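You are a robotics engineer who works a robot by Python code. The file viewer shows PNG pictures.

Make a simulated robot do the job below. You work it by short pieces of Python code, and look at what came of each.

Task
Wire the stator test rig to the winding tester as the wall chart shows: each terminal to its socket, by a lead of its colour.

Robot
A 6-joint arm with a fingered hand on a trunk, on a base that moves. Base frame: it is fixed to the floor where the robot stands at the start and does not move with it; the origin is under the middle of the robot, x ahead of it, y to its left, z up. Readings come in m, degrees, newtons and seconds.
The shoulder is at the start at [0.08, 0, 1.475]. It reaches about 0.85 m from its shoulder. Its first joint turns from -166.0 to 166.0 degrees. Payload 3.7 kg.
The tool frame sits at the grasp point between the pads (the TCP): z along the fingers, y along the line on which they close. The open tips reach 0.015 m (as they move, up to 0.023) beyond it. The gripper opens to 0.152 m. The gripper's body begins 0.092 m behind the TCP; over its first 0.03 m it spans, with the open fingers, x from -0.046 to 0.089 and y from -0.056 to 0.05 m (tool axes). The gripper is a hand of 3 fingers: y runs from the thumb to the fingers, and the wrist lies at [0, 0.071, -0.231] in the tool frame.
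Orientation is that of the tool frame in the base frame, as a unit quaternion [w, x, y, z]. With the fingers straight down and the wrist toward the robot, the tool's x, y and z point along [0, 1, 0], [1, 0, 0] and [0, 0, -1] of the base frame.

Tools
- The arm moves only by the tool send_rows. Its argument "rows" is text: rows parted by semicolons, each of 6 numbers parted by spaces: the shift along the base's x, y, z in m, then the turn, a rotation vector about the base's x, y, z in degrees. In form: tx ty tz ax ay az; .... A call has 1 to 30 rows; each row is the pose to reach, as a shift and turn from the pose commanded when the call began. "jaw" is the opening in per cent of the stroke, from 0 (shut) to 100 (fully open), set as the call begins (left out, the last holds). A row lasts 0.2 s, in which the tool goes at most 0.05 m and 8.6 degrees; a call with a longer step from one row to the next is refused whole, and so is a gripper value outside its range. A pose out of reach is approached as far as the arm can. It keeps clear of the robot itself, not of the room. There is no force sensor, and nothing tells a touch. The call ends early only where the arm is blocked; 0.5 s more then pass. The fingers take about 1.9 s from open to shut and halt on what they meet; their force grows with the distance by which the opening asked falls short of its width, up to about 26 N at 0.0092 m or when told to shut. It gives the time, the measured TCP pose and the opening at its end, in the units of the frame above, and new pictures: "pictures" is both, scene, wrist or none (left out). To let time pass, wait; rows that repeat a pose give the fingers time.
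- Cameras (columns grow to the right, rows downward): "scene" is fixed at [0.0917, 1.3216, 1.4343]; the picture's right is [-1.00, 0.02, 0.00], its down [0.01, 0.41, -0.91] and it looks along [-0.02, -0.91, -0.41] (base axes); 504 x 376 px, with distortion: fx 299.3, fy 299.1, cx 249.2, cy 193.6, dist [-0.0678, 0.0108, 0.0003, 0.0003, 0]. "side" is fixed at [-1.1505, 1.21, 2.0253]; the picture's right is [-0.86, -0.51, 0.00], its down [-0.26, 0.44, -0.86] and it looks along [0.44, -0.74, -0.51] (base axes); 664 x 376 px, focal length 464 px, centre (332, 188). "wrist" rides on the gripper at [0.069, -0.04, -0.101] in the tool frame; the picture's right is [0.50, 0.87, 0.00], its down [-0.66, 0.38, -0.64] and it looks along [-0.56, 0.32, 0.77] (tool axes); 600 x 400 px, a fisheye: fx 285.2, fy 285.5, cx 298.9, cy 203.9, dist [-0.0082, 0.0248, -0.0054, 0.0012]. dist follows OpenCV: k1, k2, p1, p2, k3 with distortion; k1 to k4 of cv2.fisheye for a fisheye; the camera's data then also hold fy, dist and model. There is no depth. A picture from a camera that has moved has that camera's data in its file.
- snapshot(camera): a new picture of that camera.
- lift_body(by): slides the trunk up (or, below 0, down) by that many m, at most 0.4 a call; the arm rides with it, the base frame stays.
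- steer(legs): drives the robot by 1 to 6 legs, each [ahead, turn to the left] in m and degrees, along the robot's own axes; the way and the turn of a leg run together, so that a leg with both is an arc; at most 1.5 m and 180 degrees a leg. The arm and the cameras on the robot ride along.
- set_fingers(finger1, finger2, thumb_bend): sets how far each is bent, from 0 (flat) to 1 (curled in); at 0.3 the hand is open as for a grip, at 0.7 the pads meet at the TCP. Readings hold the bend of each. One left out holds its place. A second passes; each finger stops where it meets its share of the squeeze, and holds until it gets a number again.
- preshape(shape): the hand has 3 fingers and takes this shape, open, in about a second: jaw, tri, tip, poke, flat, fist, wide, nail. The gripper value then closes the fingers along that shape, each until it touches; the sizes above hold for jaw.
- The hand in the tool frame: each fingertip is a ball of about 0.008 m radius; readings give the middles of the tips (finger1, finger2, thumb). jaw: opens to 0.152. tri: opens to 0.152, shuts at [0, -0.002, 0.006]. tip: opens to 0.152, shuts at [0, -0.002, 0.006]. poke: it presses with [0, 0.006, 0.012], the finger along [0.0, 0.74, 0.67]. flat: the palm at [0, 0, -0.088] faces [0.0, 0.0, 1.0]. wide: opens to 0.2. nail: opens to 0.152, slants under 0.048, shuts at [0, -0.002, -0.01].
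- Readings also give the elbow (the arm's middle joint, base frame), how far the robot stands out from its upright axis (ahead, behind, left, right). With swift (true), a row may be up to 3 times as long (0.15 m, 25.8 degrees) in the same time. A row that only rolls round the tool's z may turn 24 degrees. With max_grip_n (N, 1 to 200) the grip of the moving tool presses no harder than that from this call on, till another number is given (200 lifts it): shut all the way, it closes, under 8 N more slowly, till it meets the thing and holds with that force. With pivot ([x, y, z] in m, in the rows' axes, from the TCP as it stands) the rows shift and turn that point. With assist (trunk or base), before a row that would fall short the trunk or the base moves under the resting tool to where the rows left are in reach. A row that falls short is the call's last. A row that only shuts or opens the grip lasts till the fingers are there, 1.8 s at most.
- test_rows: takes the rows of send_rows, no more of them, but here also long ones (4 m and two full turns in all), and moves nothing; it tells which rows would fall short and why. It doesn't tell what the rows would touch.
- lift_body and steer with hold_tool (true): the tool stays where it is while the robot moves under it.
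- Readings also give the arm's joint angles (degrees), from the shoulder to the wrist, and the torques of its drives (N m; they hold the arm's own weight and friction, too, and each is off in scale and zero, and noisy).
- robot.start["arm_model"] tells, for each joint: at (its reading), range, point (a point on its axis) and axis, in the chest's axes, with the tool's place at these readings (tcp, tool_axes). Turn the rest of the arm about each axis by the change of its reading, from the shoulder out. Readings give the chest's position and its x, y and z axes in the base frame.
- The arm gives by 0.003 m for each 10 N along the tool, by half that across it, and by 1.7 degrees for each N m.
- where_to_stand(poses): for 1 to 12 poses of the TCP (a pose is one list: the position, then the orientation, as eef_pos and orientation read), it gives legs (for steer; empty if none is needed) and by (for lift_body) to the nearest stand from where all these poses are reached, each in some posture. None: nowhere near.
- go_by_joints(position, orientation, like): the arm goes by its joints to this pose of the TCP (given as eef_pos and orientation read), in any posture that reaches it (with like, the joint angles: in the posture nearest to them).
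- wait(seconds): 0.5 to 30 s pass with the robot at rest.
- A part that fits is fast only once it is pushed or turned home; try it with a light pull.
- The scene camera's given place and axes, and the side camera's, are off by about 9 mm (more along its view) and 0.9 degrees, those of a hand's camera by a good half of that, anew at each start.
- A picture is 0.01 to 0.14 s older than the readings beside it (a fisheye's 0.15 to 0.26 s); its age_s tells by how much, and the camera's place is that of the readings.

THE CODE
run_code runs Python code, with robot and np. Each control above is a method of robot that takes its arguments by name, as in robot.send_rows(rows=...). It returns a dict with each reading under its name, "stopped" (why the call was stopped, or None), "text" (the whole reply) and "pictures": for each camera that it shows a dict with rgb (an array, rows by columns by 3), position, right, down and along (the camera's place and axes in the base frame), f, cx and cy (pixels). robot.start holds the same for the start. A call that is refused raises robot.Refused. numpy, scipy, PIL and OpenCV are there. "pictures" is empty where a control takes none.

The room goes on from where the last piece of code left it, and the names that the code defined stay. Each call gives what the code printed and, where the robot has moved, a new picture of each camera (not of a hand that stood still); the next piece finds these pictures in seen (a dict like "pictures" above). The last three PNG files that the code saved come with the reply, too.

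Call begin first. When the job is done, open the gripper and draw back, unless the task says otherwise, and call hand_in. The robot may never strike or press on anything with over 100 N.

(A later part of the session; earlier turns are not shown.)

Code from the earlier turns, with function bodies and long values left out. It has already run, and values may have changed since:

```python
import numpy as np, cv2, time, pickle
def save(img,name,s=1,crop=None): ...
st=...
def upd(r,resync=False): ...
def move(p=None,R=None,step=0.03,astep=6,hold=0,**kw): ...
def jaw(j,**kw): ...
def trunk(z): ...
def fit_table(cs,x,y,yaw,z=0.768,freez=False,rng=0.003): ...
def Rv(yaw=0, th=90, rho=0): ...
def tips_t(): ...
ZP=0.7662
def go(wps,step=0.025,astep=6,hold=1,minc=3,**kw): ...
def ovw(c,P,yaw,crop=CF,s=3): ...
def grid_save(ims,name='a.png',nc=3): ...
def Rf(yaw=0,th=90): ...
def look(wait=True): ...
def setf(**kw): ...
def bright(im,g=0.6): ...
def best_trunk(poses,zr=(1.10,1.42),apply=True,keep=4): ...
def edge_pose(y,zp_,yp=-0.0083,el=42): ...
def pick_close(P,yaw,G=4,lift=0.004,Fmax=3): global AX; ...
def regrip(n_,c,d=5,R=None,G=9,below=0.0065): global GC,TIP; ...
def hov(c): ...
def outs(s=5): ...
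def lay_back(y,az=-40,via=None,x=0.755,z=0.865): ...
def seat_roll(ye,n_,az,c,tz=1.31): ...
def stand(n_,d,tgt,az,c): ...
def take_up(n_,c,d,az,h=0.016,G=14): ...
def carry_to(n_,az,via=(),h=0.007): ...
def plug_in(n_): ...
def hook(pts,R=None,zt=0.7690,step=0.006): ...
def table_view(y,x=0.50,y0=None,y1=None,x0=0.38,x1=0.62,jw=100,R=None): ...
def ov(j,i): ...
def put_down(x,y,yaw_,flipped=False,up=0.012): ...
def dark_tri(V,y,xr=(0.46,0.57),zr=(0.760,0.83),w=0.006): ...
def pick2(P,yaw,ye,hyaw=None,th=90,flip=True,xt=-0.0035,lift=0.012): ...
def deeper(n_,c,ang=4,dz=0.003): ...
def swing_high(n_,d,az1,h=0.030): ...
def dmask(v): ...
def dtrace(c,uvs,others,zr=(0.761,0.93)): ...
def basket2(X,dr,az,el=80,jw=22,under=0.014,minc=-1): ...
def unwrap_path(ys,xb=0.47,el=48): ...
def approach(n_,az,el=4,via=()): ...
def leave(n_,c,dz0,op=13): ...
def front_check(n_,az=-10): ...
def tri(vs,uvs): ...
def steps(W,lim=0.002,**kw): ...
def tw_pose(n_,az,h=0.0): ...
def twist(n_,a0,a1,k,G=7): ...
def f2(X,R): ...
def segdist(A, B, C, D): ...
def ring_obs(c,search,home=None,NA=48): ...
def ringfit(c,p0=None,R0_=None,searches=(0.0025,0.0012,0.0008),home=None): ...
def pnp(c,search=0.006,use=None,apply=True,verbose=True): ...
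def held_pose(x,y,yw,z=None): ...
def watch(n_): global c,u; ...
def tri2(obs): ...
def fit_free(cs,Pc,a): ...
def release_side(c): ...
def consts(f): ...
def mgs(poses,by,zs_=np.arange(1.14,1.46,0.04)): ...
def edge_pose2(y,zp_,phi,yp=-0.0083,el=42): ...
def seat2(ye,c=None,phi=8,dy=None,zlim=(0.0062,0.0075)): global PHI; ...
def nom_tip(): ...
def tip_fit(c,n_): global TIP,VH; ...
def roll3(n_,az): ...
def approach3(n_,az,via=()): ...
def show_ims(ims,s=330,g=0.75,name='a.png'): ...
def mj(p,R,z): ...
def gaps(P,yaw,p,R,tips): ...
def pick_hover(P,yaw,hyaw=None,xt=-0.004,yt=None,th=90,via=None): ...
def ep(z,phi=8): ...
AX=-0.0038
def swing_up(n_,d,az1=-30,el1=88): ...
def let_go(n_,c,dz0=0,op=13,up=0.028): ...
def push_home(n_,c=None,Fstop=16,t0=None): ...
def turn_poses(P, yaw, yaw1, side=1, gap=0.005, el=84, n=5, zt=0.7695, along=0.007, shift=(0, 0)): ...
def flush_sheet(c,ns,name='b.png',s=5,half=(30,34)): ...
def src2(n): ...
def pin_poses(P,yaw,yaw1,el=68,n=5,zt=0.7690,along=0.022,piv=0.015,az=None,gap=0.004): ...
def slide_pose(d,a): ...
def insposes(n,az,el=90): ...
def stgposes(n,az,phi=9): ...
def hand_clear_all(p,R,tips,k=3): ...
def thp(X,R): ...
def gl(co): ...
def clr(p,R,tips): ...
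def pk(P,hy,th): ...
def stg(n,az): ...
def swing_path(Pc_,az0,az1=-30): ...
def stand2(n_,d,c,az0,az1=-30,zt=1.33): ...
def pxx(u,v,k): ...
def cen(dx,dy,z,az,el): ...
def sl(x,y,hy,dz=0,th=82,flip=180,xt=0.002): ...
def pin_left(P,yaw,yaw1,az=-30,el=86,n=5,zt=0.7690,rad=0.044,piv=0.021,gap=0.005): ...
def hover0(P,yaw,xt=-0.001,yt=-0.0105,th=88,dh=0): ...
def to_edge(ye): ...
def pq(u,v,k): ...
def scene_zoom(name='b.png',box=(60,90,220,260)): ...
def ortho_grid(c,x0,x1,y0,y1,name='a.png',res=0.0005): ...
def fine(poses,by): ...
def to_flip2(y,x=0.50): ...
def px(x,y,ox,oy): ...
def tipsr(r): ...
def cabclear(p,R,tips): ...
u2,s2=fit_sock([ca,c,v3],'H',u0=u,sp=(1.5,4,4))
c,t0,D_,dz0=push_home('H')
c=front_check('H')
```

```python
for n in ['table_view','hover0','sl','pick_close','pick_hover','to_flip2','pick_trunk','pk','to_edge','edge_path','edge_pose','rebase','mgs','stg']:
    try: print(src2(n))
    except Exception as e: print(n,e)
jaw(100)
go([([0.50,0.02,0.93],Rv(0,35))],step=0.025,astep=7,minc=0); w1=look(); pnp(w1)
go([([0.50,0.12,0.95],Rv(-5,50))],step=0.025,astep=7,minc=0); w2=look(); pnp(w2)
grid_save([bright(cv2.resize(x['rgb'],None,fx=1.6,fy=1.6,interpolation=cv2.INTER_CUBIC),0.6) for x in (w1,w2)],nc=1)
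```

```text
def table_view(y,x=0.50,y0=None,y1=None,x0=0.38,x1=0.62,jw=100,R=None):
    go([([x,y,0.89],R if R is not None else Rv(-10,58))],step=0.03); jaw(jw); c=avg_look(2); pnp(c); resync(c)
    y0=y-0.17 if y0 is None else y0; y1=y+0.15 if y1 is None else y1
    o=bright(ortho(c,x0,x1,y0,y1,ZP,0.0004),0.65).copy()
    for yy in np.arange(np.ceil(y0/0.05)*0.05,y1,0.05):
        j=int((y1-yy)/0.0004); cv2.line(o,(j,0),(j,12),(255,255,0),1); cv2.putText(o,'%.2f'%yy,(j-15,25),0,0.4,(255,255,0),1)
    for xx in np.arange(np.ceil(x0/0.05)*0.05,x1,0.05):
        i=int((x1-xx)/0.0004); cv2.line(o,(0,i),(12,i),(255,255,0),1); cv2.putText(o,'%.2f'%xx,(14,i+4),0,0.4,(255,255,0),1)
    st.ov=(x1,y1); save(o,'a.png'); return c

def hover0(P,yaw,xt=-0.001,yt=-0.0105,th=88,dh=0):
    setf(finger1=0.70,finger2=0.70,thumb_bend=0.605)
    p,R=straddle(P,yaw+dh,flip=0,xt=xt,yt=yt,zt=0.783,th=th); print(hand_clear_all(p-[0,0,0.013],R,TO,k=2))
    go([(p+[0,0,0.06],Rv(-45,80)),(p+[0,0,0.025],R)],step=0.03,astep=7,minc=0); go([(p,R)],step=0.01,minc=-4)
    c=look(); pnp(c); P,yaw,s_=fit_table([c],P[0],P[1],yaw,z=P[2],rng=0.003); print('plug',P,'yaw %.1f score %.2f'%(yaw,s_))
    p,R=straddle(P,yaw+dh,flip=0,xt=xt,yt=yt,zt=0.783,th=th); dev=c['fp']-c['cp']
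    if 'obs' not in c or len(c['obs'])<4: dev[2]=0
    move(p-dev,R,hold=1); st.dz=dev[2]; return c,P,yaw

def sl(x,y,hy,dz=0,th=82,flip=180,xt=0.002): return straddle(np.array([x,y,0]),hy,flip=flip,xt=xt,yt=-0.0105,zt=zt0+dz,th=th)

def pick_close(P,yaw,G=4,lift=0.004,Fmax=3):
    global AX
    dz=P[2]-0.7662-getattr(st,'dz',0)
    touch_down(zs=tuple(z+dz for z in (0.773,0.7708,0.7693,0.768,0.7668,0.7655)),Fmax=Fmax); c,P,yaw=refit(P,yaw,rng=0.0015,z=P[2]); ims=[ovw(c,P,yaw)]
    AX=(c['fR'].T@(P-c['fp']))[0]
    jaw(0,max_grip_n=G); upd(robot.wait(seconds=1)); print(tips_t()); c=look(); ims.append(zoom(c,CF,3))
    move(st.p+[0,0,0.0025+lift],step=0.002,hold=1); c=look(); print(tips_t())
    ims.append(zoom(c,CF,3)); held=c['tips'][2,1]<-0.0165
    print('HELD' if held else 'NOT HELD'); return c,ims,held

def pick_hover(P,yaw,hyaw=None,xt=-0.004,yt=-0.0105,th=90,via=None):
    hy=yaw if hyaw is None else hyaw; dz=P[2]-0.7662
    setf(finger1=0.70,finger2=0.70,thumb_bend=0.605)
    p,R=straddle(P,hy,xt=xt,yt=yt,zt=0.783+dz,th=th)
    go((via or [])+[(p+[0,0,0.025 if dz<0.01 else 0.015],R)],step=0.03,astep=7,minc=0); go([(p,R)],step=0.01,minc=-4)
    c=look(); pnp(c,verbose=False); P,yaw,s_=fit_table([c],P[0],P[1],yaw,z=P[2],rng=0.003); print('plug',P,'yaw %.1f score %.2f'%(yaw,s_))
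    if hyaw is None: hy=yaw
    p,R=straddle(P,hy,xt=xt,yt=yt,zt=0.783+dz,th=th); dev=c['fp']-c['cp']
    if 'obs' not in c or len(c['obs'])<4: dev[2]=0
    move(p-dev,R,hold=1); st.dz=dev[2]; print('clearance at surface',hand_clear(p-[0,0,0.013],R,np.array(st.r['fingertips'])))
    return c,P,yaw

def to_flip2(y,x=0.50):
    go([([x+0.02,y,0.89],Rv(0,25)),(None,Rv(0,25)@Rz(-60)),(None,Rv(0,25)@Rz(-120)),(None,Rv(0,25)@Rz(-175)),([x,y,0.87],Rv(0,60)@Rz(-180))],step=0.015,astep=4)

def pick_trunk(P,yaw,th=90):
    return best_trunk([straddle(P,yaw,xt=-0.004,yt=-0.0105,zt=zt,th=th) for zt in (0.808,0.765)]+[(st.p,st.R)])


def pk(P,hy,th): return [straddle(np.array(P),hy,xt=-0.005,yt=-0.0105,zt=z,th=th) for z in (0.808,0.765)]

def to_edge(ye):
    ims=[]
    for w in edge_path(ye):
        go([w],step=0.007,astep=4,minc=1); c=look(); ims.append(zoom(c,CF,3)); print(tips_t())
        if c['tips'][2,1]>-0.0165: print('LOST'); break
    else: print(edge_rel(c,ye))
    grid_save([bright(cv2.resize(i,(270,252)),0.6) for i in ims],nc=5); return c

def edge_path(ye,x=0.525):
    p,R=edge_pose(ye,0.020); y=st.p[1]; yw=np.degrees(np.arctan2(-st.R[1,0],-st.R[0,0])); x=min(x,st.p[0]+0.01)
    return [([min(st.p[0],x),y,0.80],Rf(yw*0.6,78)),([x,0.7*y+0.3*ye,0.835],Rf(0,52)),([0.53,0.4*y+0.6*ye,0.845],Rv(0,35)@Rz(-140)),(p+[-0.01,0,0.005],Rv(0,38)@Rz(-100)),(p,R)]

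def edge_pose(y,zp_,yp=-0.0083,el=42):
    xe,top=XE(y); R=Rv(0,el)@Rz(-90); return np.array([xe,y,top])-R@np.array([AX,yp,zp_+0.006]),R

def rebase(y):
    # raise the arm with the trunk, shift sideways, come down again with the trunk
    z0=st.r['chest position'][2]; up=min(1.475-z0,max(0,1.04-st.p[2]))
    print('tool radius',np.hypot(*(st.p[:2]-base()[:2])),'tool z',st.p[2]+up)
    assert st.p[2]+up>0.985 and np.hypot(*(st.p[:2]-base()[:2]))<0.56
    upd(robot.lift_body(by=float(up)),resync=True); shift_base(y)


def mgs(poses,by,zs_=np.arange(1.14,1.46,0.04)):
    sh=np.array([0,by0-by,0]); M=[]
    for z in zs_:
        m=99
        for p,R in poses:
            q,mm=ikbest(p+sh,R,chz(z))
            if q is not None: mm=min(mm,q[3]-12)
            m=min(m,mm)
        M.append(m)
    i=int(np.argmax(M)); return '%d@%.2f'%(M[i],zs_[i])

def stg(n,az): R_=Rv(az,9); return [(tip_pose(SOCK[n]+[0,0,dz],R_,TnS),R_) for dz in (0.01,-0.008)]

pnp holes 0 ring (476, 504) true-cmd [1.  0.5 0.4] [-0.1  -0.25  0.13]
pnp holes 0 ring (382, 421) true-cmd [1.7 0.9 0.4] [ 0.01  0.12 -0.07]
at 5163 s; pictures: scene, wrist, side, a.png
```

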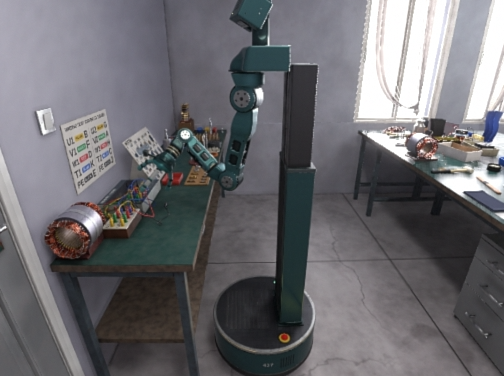

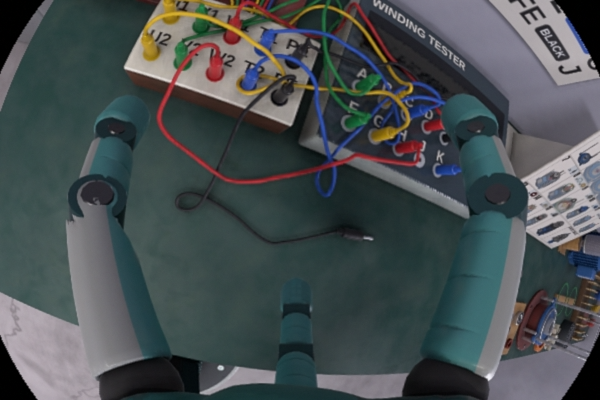

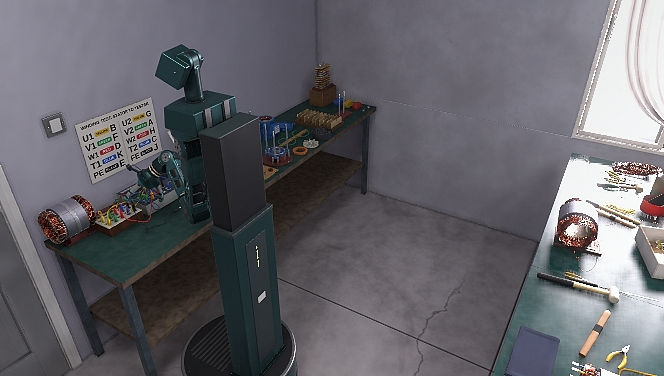

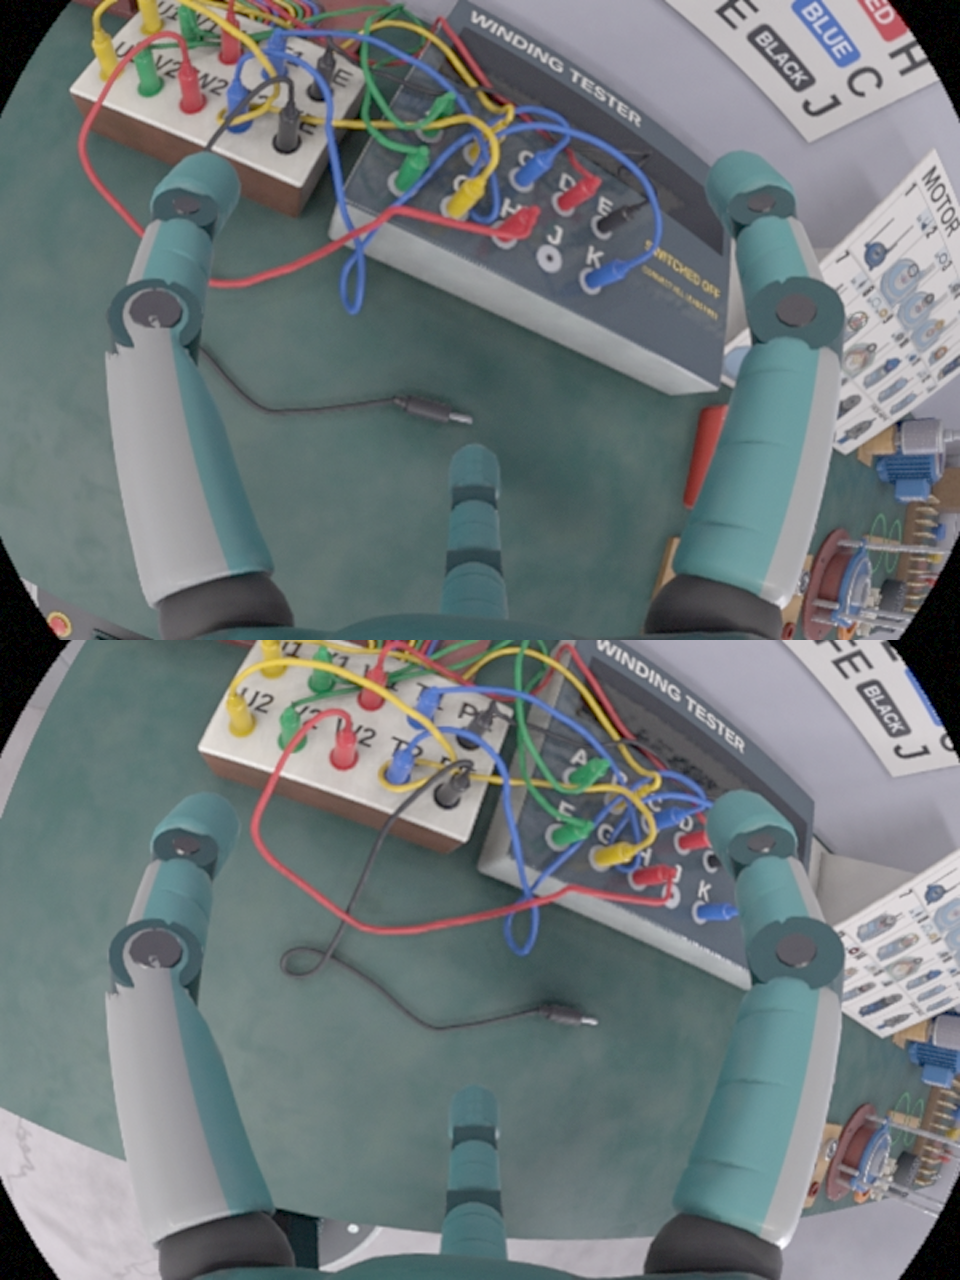

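```python
go([([0.48,0.03,0.93],Rv(-10,58))],step=0.025,astep=7,minc=0)
c=table_view(0.0,x=0.47,x0=0.38,x1=0.60,y0=-0.14,y1=0.22,R=Rv(-15,66))
P,yaw,s_=fit_table([c],0.492,-0.024,-88,z=ZP); print(P,yaw,s_)
save(bright(ovw(c,P,yaw),0.6),'b.png')
```

```text
pnp holes 0 ring (92, 95) true-cmd [0.3 2.1 1.1] [ 0.34 -0.4   0.07]
[ 0.493  -0.0237  0.7662] -89.74053296370785 2.386033451337163
at 5166 s; pictures: scene, wrist, side, a.png, b.png
```

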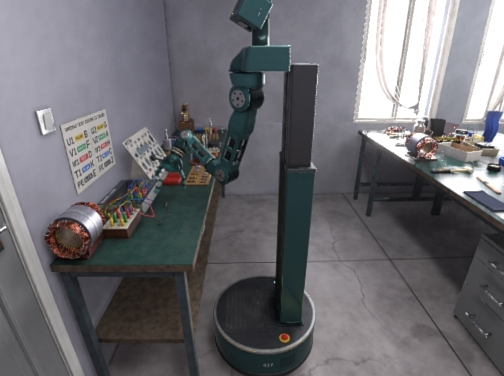

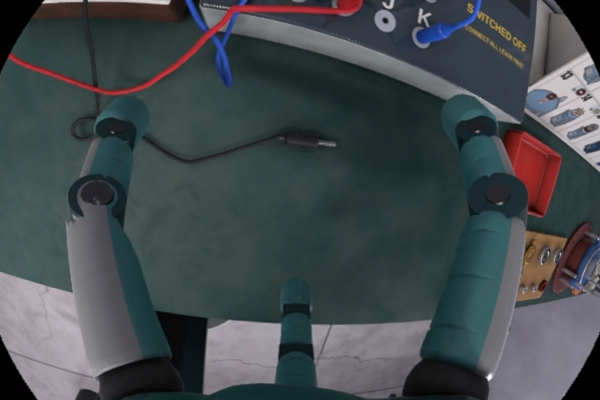

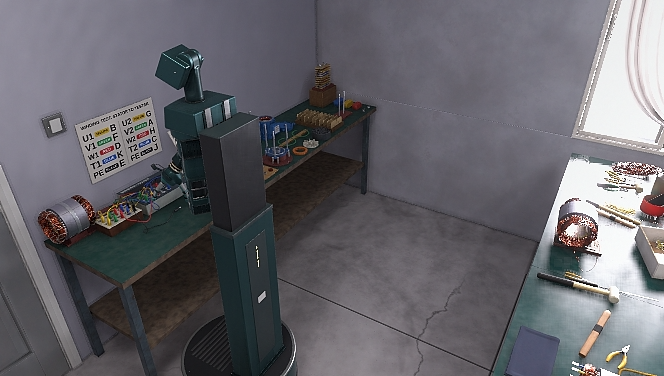

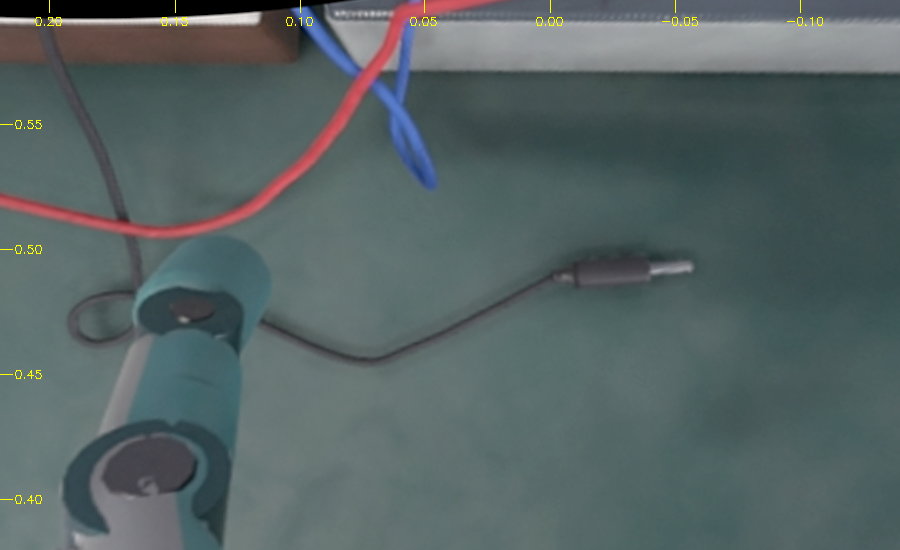

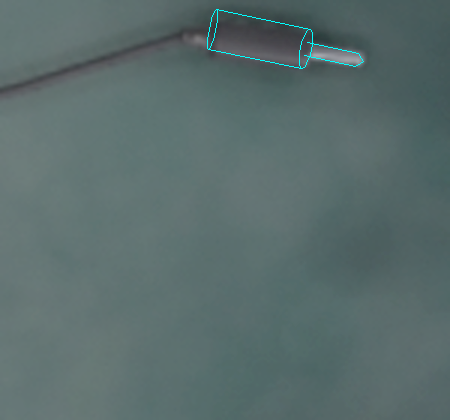

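```python
for by in (0.159,0.30,0.42):
  for Pq_ in ((0.493,-0.024),(0.50,0.0)):
    print('base',by,Pq_,[(hy,th,fine(pk([*Pq_,ZP],hy,th),by)) for hy in (-40,-55,-70,-85) for th in (90,82)])
for by in (0.159,0.08,0.0):
    print(by,'stageJ',mgs(stg('J',4),by),'ins',[(az,mgs(insposes('J',az),by)) for az in (-30,-45,-60)],'edge',[(y_,mgs([edge_pose(y_,0.02),edge_pose(y_,0.0)],by)) for y_ in (-0.135,-0.065)])
```

```text
base 0.159 (0.493, -0.024) [(-40, 90, '13@1.37'), (-40, 82, '18@1.40'), (-55, 90, '5@1.35'), (-55, 82, '11@1.38'), (-70, 90, '-2@1.33'), (-70, 82, '1@1.35'), (-85, 90, '-9@1.31'), (-85, 82, '-7@1.32')]
base 0.159 (0.5, 0.0) [(-40, 90, '12@1.37'), (-40, 82, '16@1.39'), (-55, 90, '3@1.35'), (-55, 82, '7@1.37'), (-70, 90, '-3@1.33'), (-70, 82, '0@1.35'), (-85, 90, '-10@1.31'), (-85, 82, '-8@1.32')]
base 0.3 (0.493, -0.024) [(-40, 90, '-99@1.30'), (-40, 82, '22@1.32'), (-55, 90, '-99@1.30'), (-55, 82, '13@1.30'), (-70, 90, '-99@1.30'), (-70, 82, '-99@1.30'), (-85, 90, '-99@1.30'), (-85, 82, '-99@1.30')]
base 0.3 (0.5, 0.0) [(-40, 90, '14@1.30'), (-40, 82, '21@1.33'), (-55, 90, '-99@1.30'), (-55, 82, '12@1.31'), (-70, 90, '-99@1.30'), (-70, 82, '-99@1.30'), (-85, 90, '-99@1.30'), (-85, 82, '-99@1.30')]
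base 0.42 (0.493, -0.024) [(-40, 90, '-99@1.30'), (-40, 82, '-99@1.30'), (-55, 90, '-99@1.30'), (-55, 82, '-99@1.30'), (-70, 90, '-99@1.30'), (-70, 82, '-99@1.30'), (-85, 90, '-99@1.30'), (-85, 82, '-99@1.30')]
base 0.42 (0.5, 0.0) [(-40, 90, '-99@1.30'), (-40, 82, '-99@1.30'), (-55, 90, '-99@1.30'), (-55, 82, '-99@1.30'), (-70, 90, '-99@1.30'), (-70, 82, '-99@1.30'), (-85, 90, '-99@1.30'), (-85, 82, '-99@1.30')]
0.159 stageJ 26@1.30 ins [(-30, '13@1.26'), (-45, '24@1.30'), (-60, '30@1.30')] edge [(-0.135, '33@1.38'), (-0.065, '37@1.42')]
0.08 stageJ 33@1.30 ins [(-30, '23@1.34'), (-45, '29@1.34'), (-60, '35@1.34')] edge [(-0.135, '38@1.42'), (-0.065, '36@1.46')]
0.0 stageJ 44@1.34 ins [(-30, '27@1.38'), (-45, '37@1.38'), (-60, '35@1.38')] edge [(-0.135, '37@1.46'), (-0.065, '44@1.46')]
at 5166 s; pictures: none, as the robot has not moved
```

```python
zt0=0.772
kw=dict(th=88,flip=0,xt=-0.001)
WP=[(0.493,-0.024,-88),(0.49,-0.016,-65),(0.478,-0.008,-40),(0.462,-0.002,-15),(0.45,0.004,10),(0.47,0.004,15),(0.492,0.002,10)]
for w in WP: print(w,fine([sl(*w,dz,**kw) for dz in (0,0.035)],0.159))
best_trunk([sl(*w,dz,**kw) for w in WP for dz in (0,0.035)]+[(st.p,st.R)],zr=(1.2,1.47),apply=False)
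```

```text
(0.493, -0.024, -88) 35@1.45
(0.49, -0.016, -65) 47@1.40
(0.478, -0.008, -40) 36@1.42
(0.462, -0.002, -15) 22@1.42
(0.45, 0.004, 10) 9@1.41
(0.47, 0.004, 15) 7@1.39
(0.492, 0.002, 10) 8@1.37
trunk 1.37 margin 1 (now 1.30: -12)
at 5166 s; pictures: none, as the robot has not moved
```

```python
trunk(1.40)
c,P,yaw=hover0(P,-88,dh=0)
save(bright(ovw(c,P,yaw),0.6),'b.png'); print(st.r['joints'] if 'joints' in st.r else '')
```

```text
[('table', 11.8, 'dist1'), ('tester', 26.8, 'kn2')]
pnp holes 0 ring (140, 145) true-cmd [0.3 1.  1.2] [ 0.15  0.11 -0.06]
plug [ 0.4918 -0.0243  0.7662] yaw -85.8 score 2.73
at 5177 s; pictures: scene, wrist, side, b.png
```

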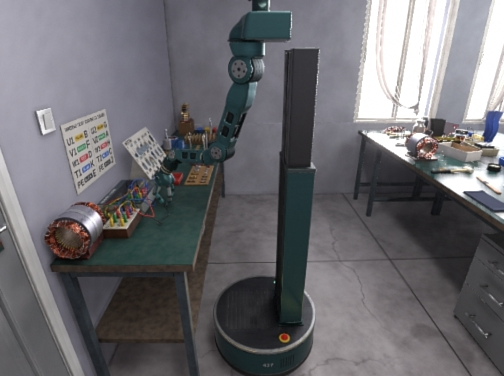

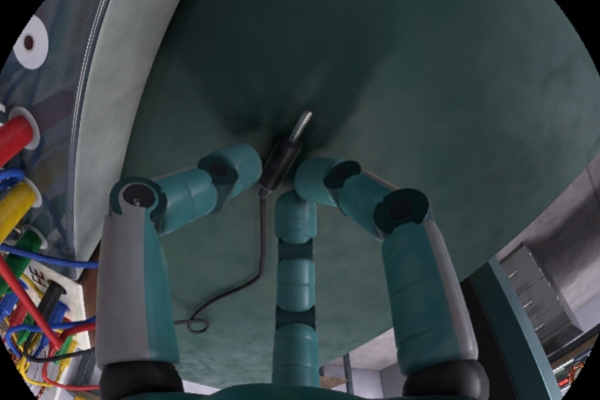

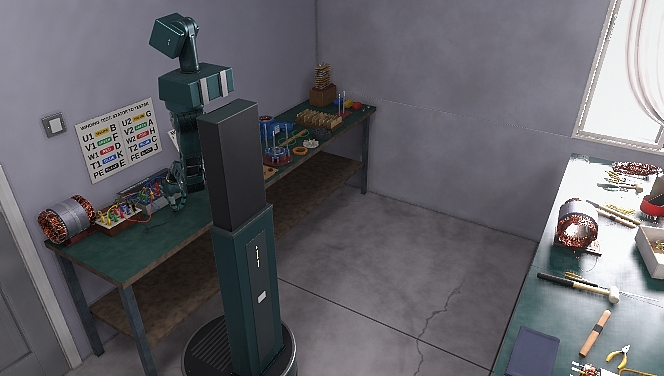

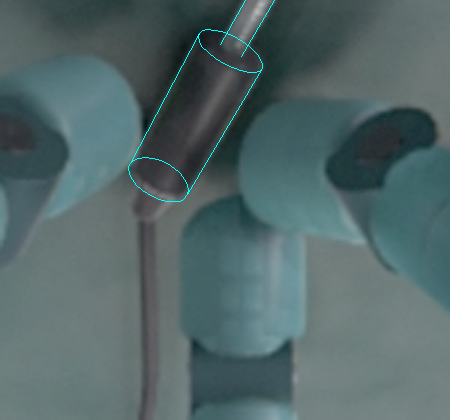

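```python
c,ims,held=pick_close(P,yaw,lift=0.002)
zt0=(st.p+st.R@[-0.001,-0.0105,0.006])[2]; print(zt0)
grid_save([bright(i,0.6) for i in ims])
```

```text
down at 0.7667518980487485 [0.7701 0.7698 0.7698] [-0.5 -0.7  4.7]
plug [ 0.4925 -0.0245  0.7662] yaw -85.1 score 2.55 tool [ -1.8 -10.    9.5]
[[6.0, 4.2, 8.5], [-5.9, 3.1, 7.5], [-0.4, -20.2, 5.5]]
[[6.0, 4.2, 8.5], [-5.9, 3.1, 7.5], [-0.4, -20.2, 5.5]]
HELD
0.771216998552046
at 5186 s; pictures: scene, wrist, side, a.png
```

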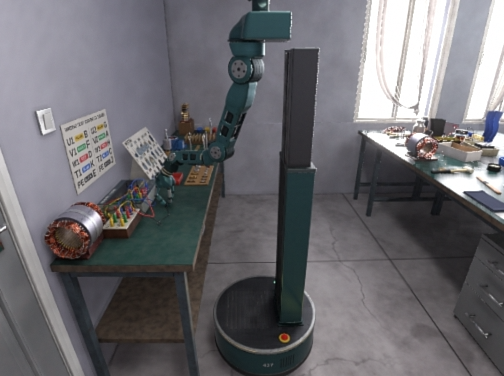

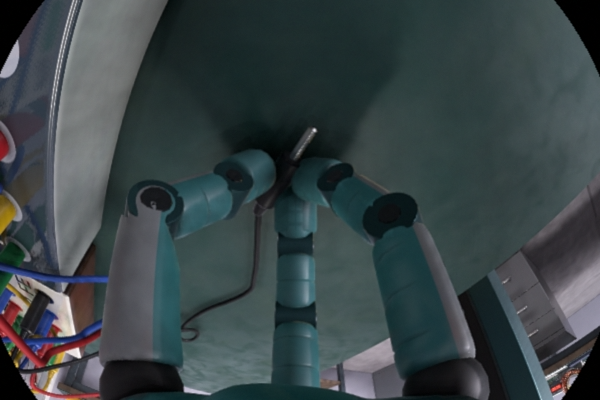

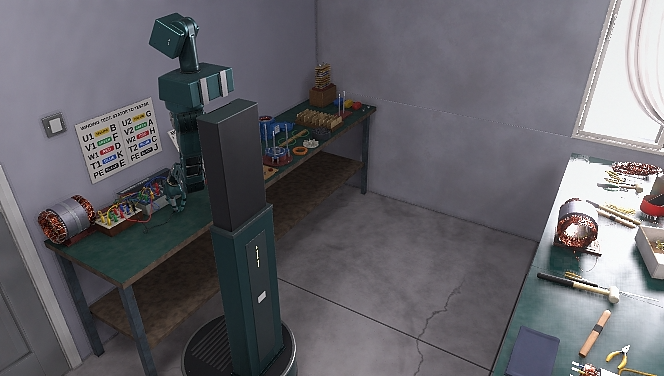

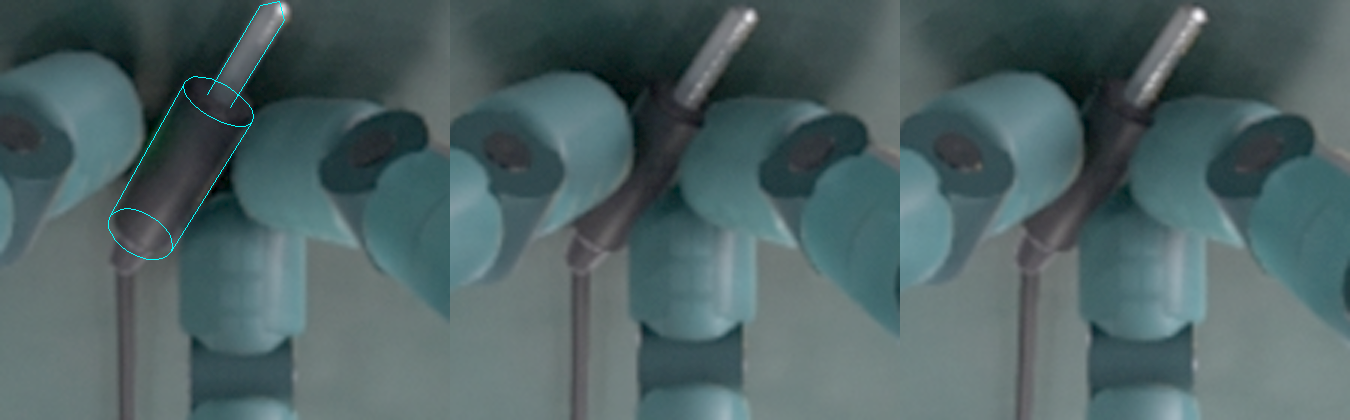

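```python
ims=[]
WP=[(0.488,-0.017,-65),(0.476,-0.010,-42),(0.460,-0.003,-18),(0.448,0.004,5)]
for w in WP:
    go([sl(*w,0.0005,**kw)],step=0.005,astep=4,minc=-9); c=look(); print(w,tips_t()); ims.append(bright(c['rgb'],0.6))
    if c['tips'][2,1]>-0.0165: print('LOST'); break
grid_save(ims,nc=2)
```

```text
(0.488, -0.017, -65) [[6.0, 4.2, 8.5], [-5.9, 3.1, 7.5], [-0.4, -20.2, 5.5]]
(0.476, -0.01, -42) [[6.0, 4.2, 8.5], [-5.9, 3.1, 7.5], [-0.4, -20.2, 5.5]]
(0.46, -0.003, -18) [[6.0, 4.2, 8.5], [-5.9, 3.1, 7.5], [-0.4, -20.2, 5.5]]
(0.448, 0.004, 5) [[6.0, 4.2, 8.5], [-5.9, 3.1, 7.5], [-0.4, -20.2, 5.5]]
at 5195 s; pictures: scene, wrist, side, a.png
```

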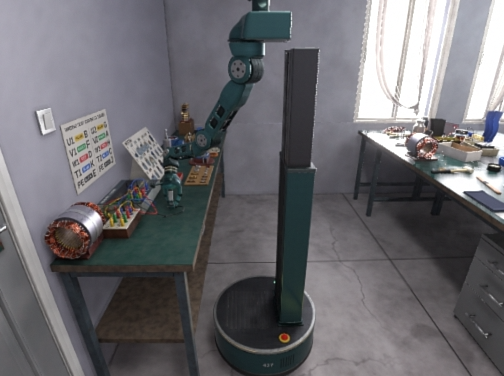

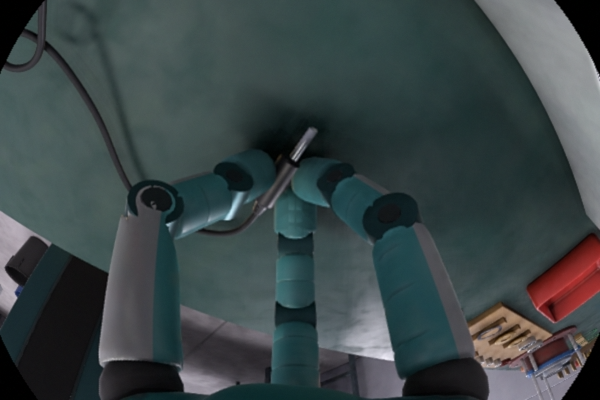

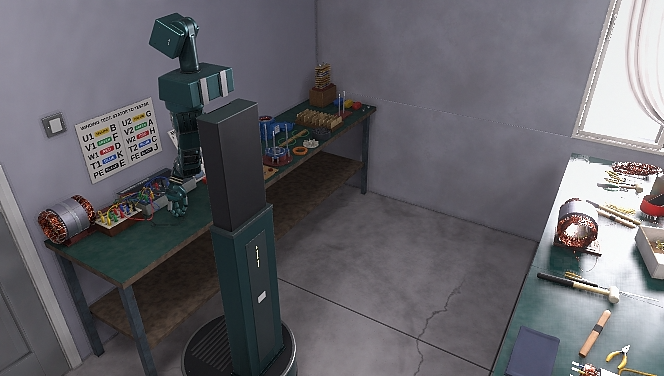

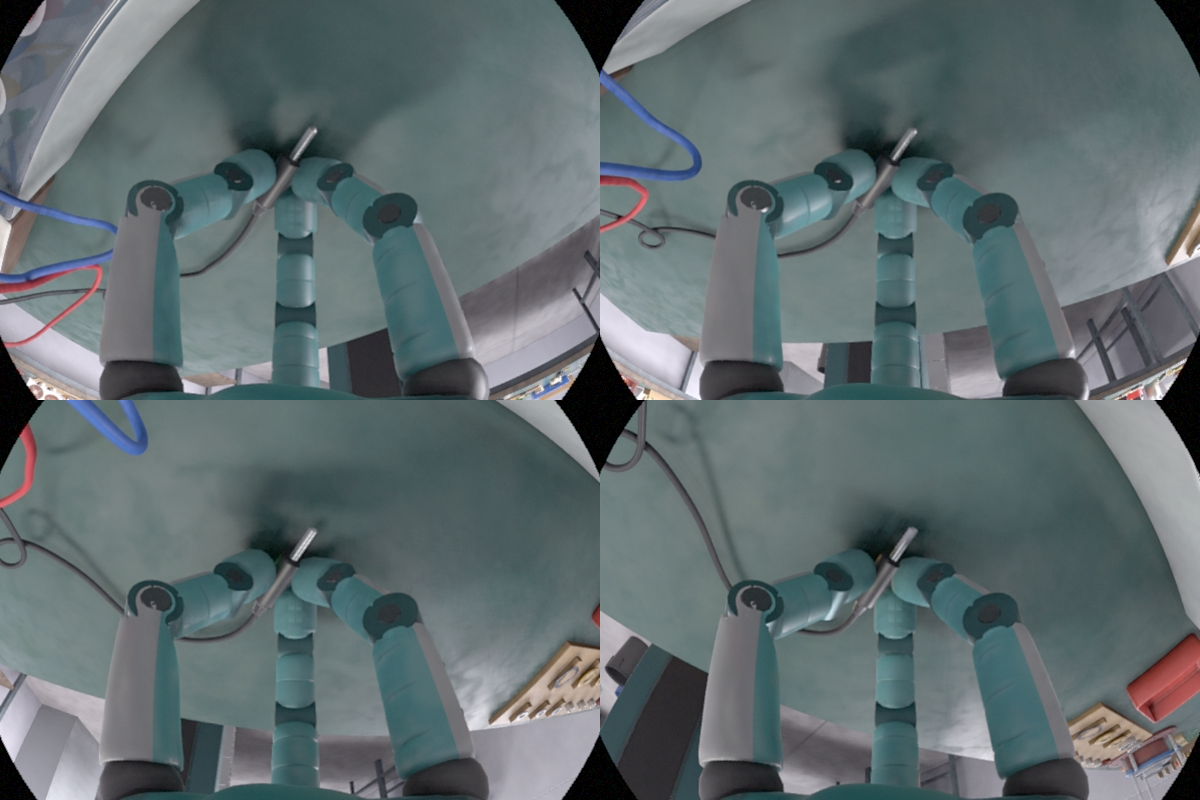

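```python
ims=[]
for w in [(0.47,0.008,8),(0.492,0.010,6)]:
    go([sl(*w,0.0005,**kw)],step=0.005,astep=4,minc=-9); c=look(); print(w,tips_t()); ims.append(bright(c['rgb'],0.6))
go([sl(0.492,0.010,6,-0.0015,**kw)],step=0.002,astep=4,minc=-12); upd(robot.wait(seconds=3))
setf(finger1=0.69,finger2=0.69,thumb_bend=0.605); c=look(); ims.append(bright(c['rgb'],0.6))
move(st.p+[0,0,0.02],step=0.004,hold=1); c=look(); ims.append(bright(c['rgb'],0.6))
grid_save(ims,nc=2)
```

```text
(0.47, 0.008, 8) [[6.0, 4.2, 8.5], [-5.9, 3.1, 7.5], [-0.4, -20.2, 5.5]]
Traceback (most recent call last):
  File "code624", line 3, in <module>
    go([sl(*w,0.0005,**kw)],step=0.005,astep=4,minc=-9); c=look(); print(w,tips_t()); ims.append(bright(c['rgb'],0.6))
    ~~^^^^^^^^^^^^^^^^^^^^^^^^^^^^^^^^^^^^^^^^^^^^^^^^^
RuntimeError: path margin -99 jump 0
at 5197 s; pictures: scene, wrist, side
```

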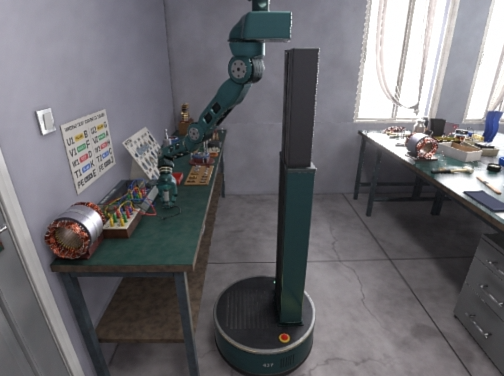

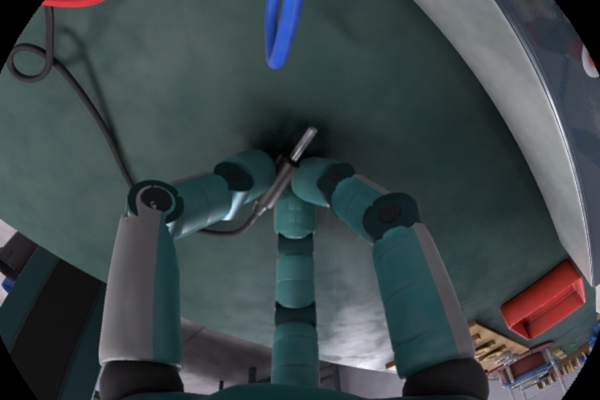

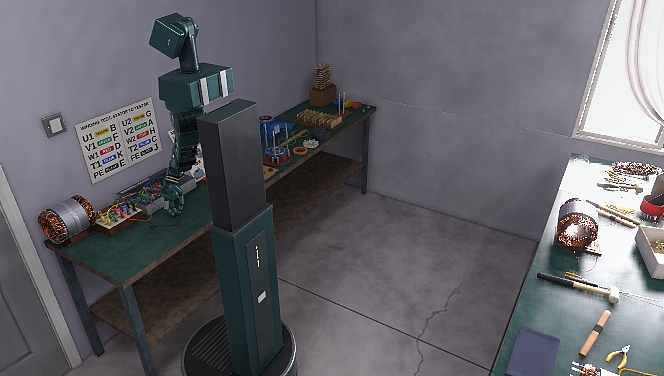

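```python
w=(0.486,0.010,-3)
go([sl(*w,0.0005,**kw)],step=0.005,astep=4,minc=-9); c=look(); print(w,tips_t()); ims.append(bright(c['rgb'],0.6))
go([sl(*w,-0.0015,**kw)],step=0.002,astep=4,minc=-12); upd(robot.wait(seconds=3))
setf(finger1=0.69,finger2=0.69,thumb_bend=0.605); c=look(); ims.append(bright(c['rgb'],0.6))
move(st.p+[0,0,0.02],step=0.004,hold=1); c=look(); ims.append(bright(c['rgb'],0.6))
grid_save(ims,nc=2)
```

```text
(0.486, 0.01, -3) [[6.0, 4.2, 8.5], [-5.9, 3.1, 7.5], [-0.4, -20.2, 5.5]]
at 5205 s; pictures: scene, wrist, side, a.png
```

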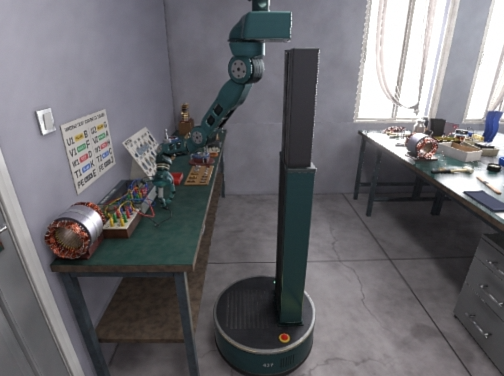

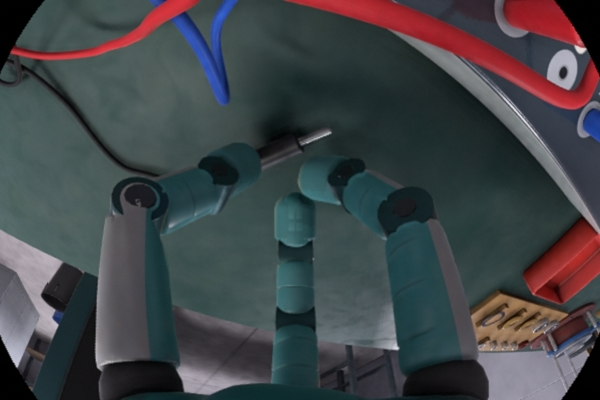

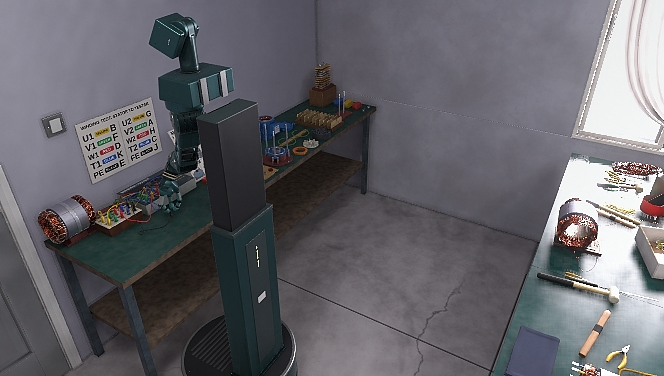

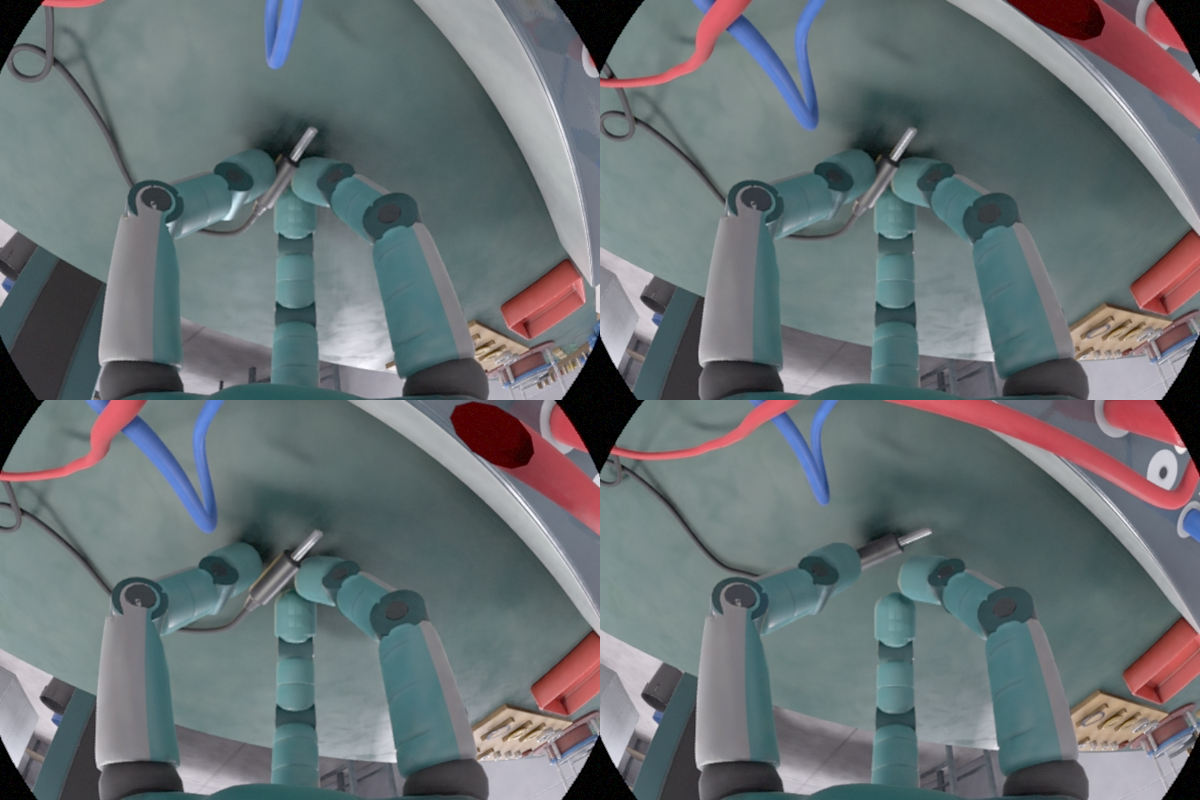

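```python
move(st.p+[-0.012,0,0.03],step=0.008,minc=-2) if False else go([(st.p+[-0.012,0,0.03],st.R)],step=0.008,minc=-2)
c=table_view(0.01,x=0.46,x0=0.38,x1=0.60,y0=-0.14,y1=0.22,R=Rv(-15,66))
best=max((fit_table([c],0.486,0.008,y_,z=ZP) for y_ in (-35,-45,-55)),key=lambda t:t[2]); P,yaw,s_=best; print(P,yaw,s_)
save(bright(ovw(c,P,yaw),0.6),'b.png')
print([(hy,th,fine(pk(P,hy,th),0.159)) for hy in (yaw,yaw+5) for th in (90,86,82)])
```

```text
pnp holes 0 ring (62, 62) true-cmd [-0.2  0.8  1.6] [-0.22  0.51 -0.15]
[0.4882 0.0128 0.7662] -39.60218740278815 3.1972814080875507
[(np.float64(-39.60218740278815), 90, '12@1.39'), (np.float64(-39.60218740278815), 86, '15@1.40'), (np.float64(-39.60218740278815), 82, '18@1.41'), (np.float64(-34.60218740278815), 90, '15@1.39'), (np.float64(-34.60218740278815), 86, '17@1.40'), (np.float64(-34.60218740278815), 82, '20@1.41')]
at 5211 s; pictures: scene, wrist, side, a.png, b.png
```

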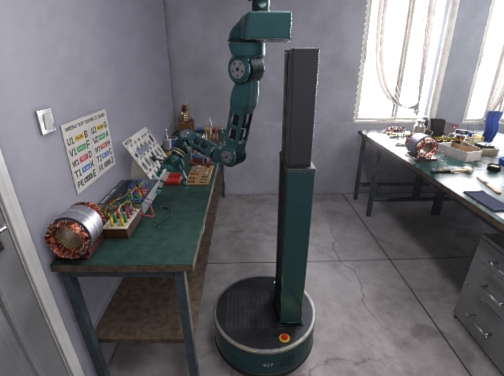

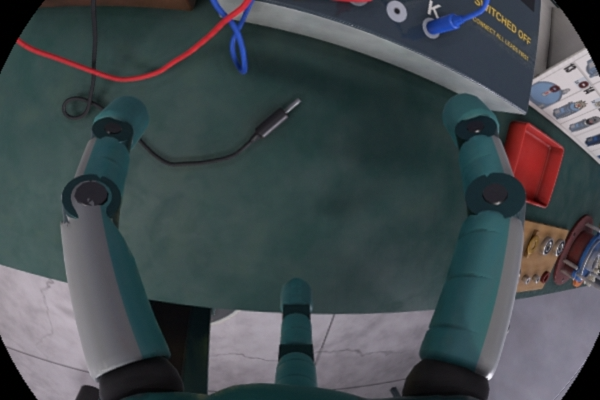

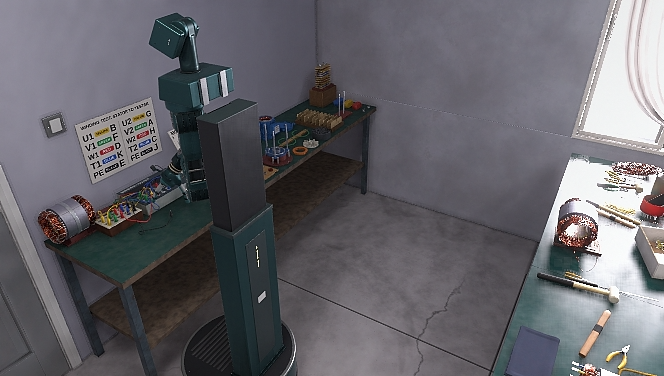

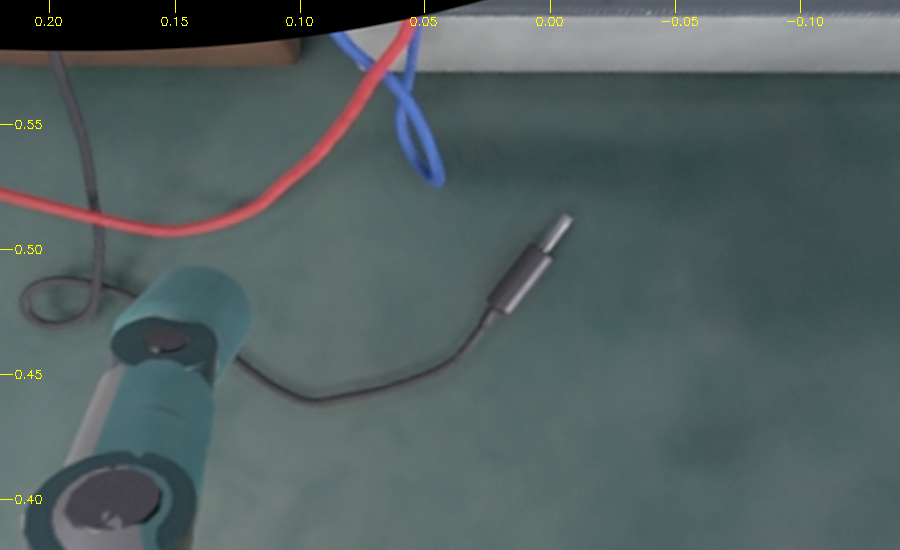

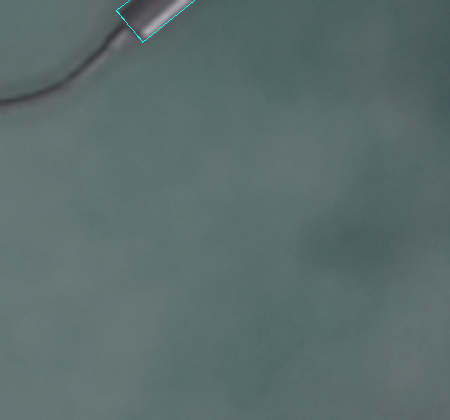

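```python
setf(finger1=0.70,finger2=0.70,thumb_bend=0.605)
to_flip2(-0.06,x=0.49)
print(st.p)
c,P,yaw=pick_hover(P,yaw,xt=-0.005,via=[([0.485,-0.02,0.845],Rf(-20,72))],th=86)
save(bright(ovw(c,P,yaw),0.6),'b.png')
```

```text
[ 0.49 -0.06  0.87]
plug [0.4888 0.0129 0.7662] yaw -38.4 score 2.81
clearance at surface (9.4, 'dist0', 'table')
at 5234 s; pictures: scene, wrist, side, b.png
```

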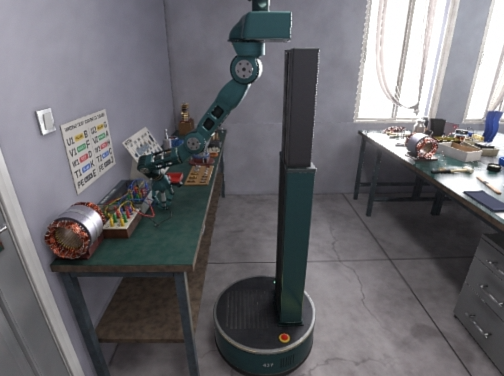

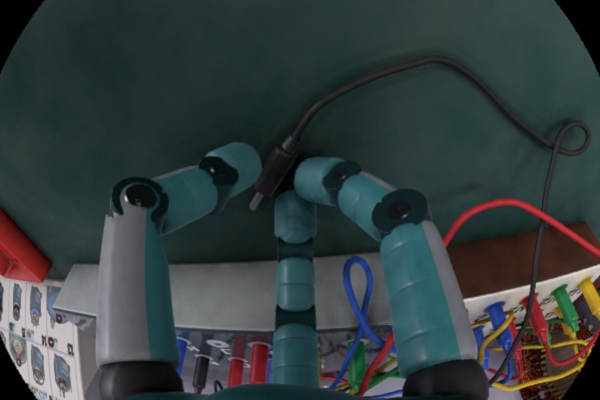

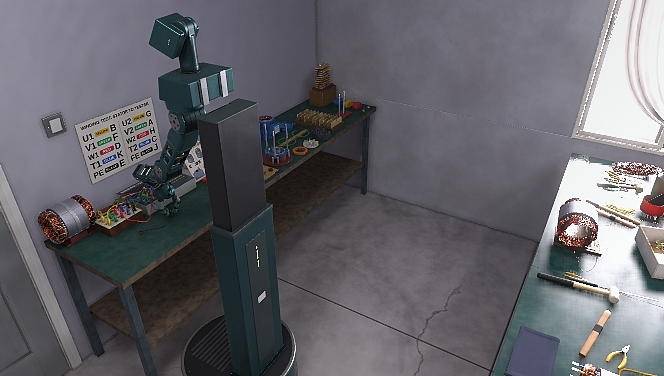

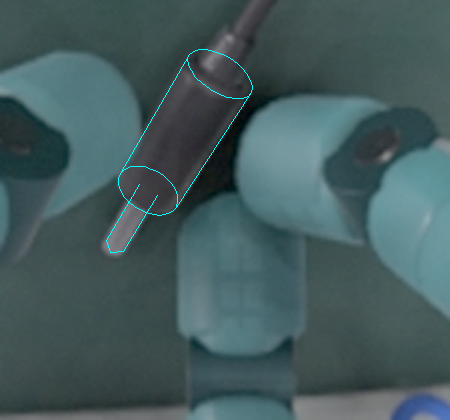

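```python
c,ims,held=pick_close(P,yaw,Fmax=3)
print(AX)
grid_save([bright(i,0.6) for i in ims])
```

```text
down at 0.7684948914377656 [0.77   0.7694 0.7707] [-1.2  1.1  3.6]
plug [0.4883 0.0129 0.7662] yaw -38.2 score 2.76 tool [ -5.4 -11.4   9.6]
[[5.7, 3.7, 7.2], [-6.8, 4.2, 7.0], [0.2, -19.6, 5.7]]
[[5.7, 3.7, 7.2], [-6.8, 4.2, 7.0], [0.2, -19.6, 5.7]]
HELD
-0.005398875376788831
at 5243 s; pictures: scene, wrist, side, a.png
```

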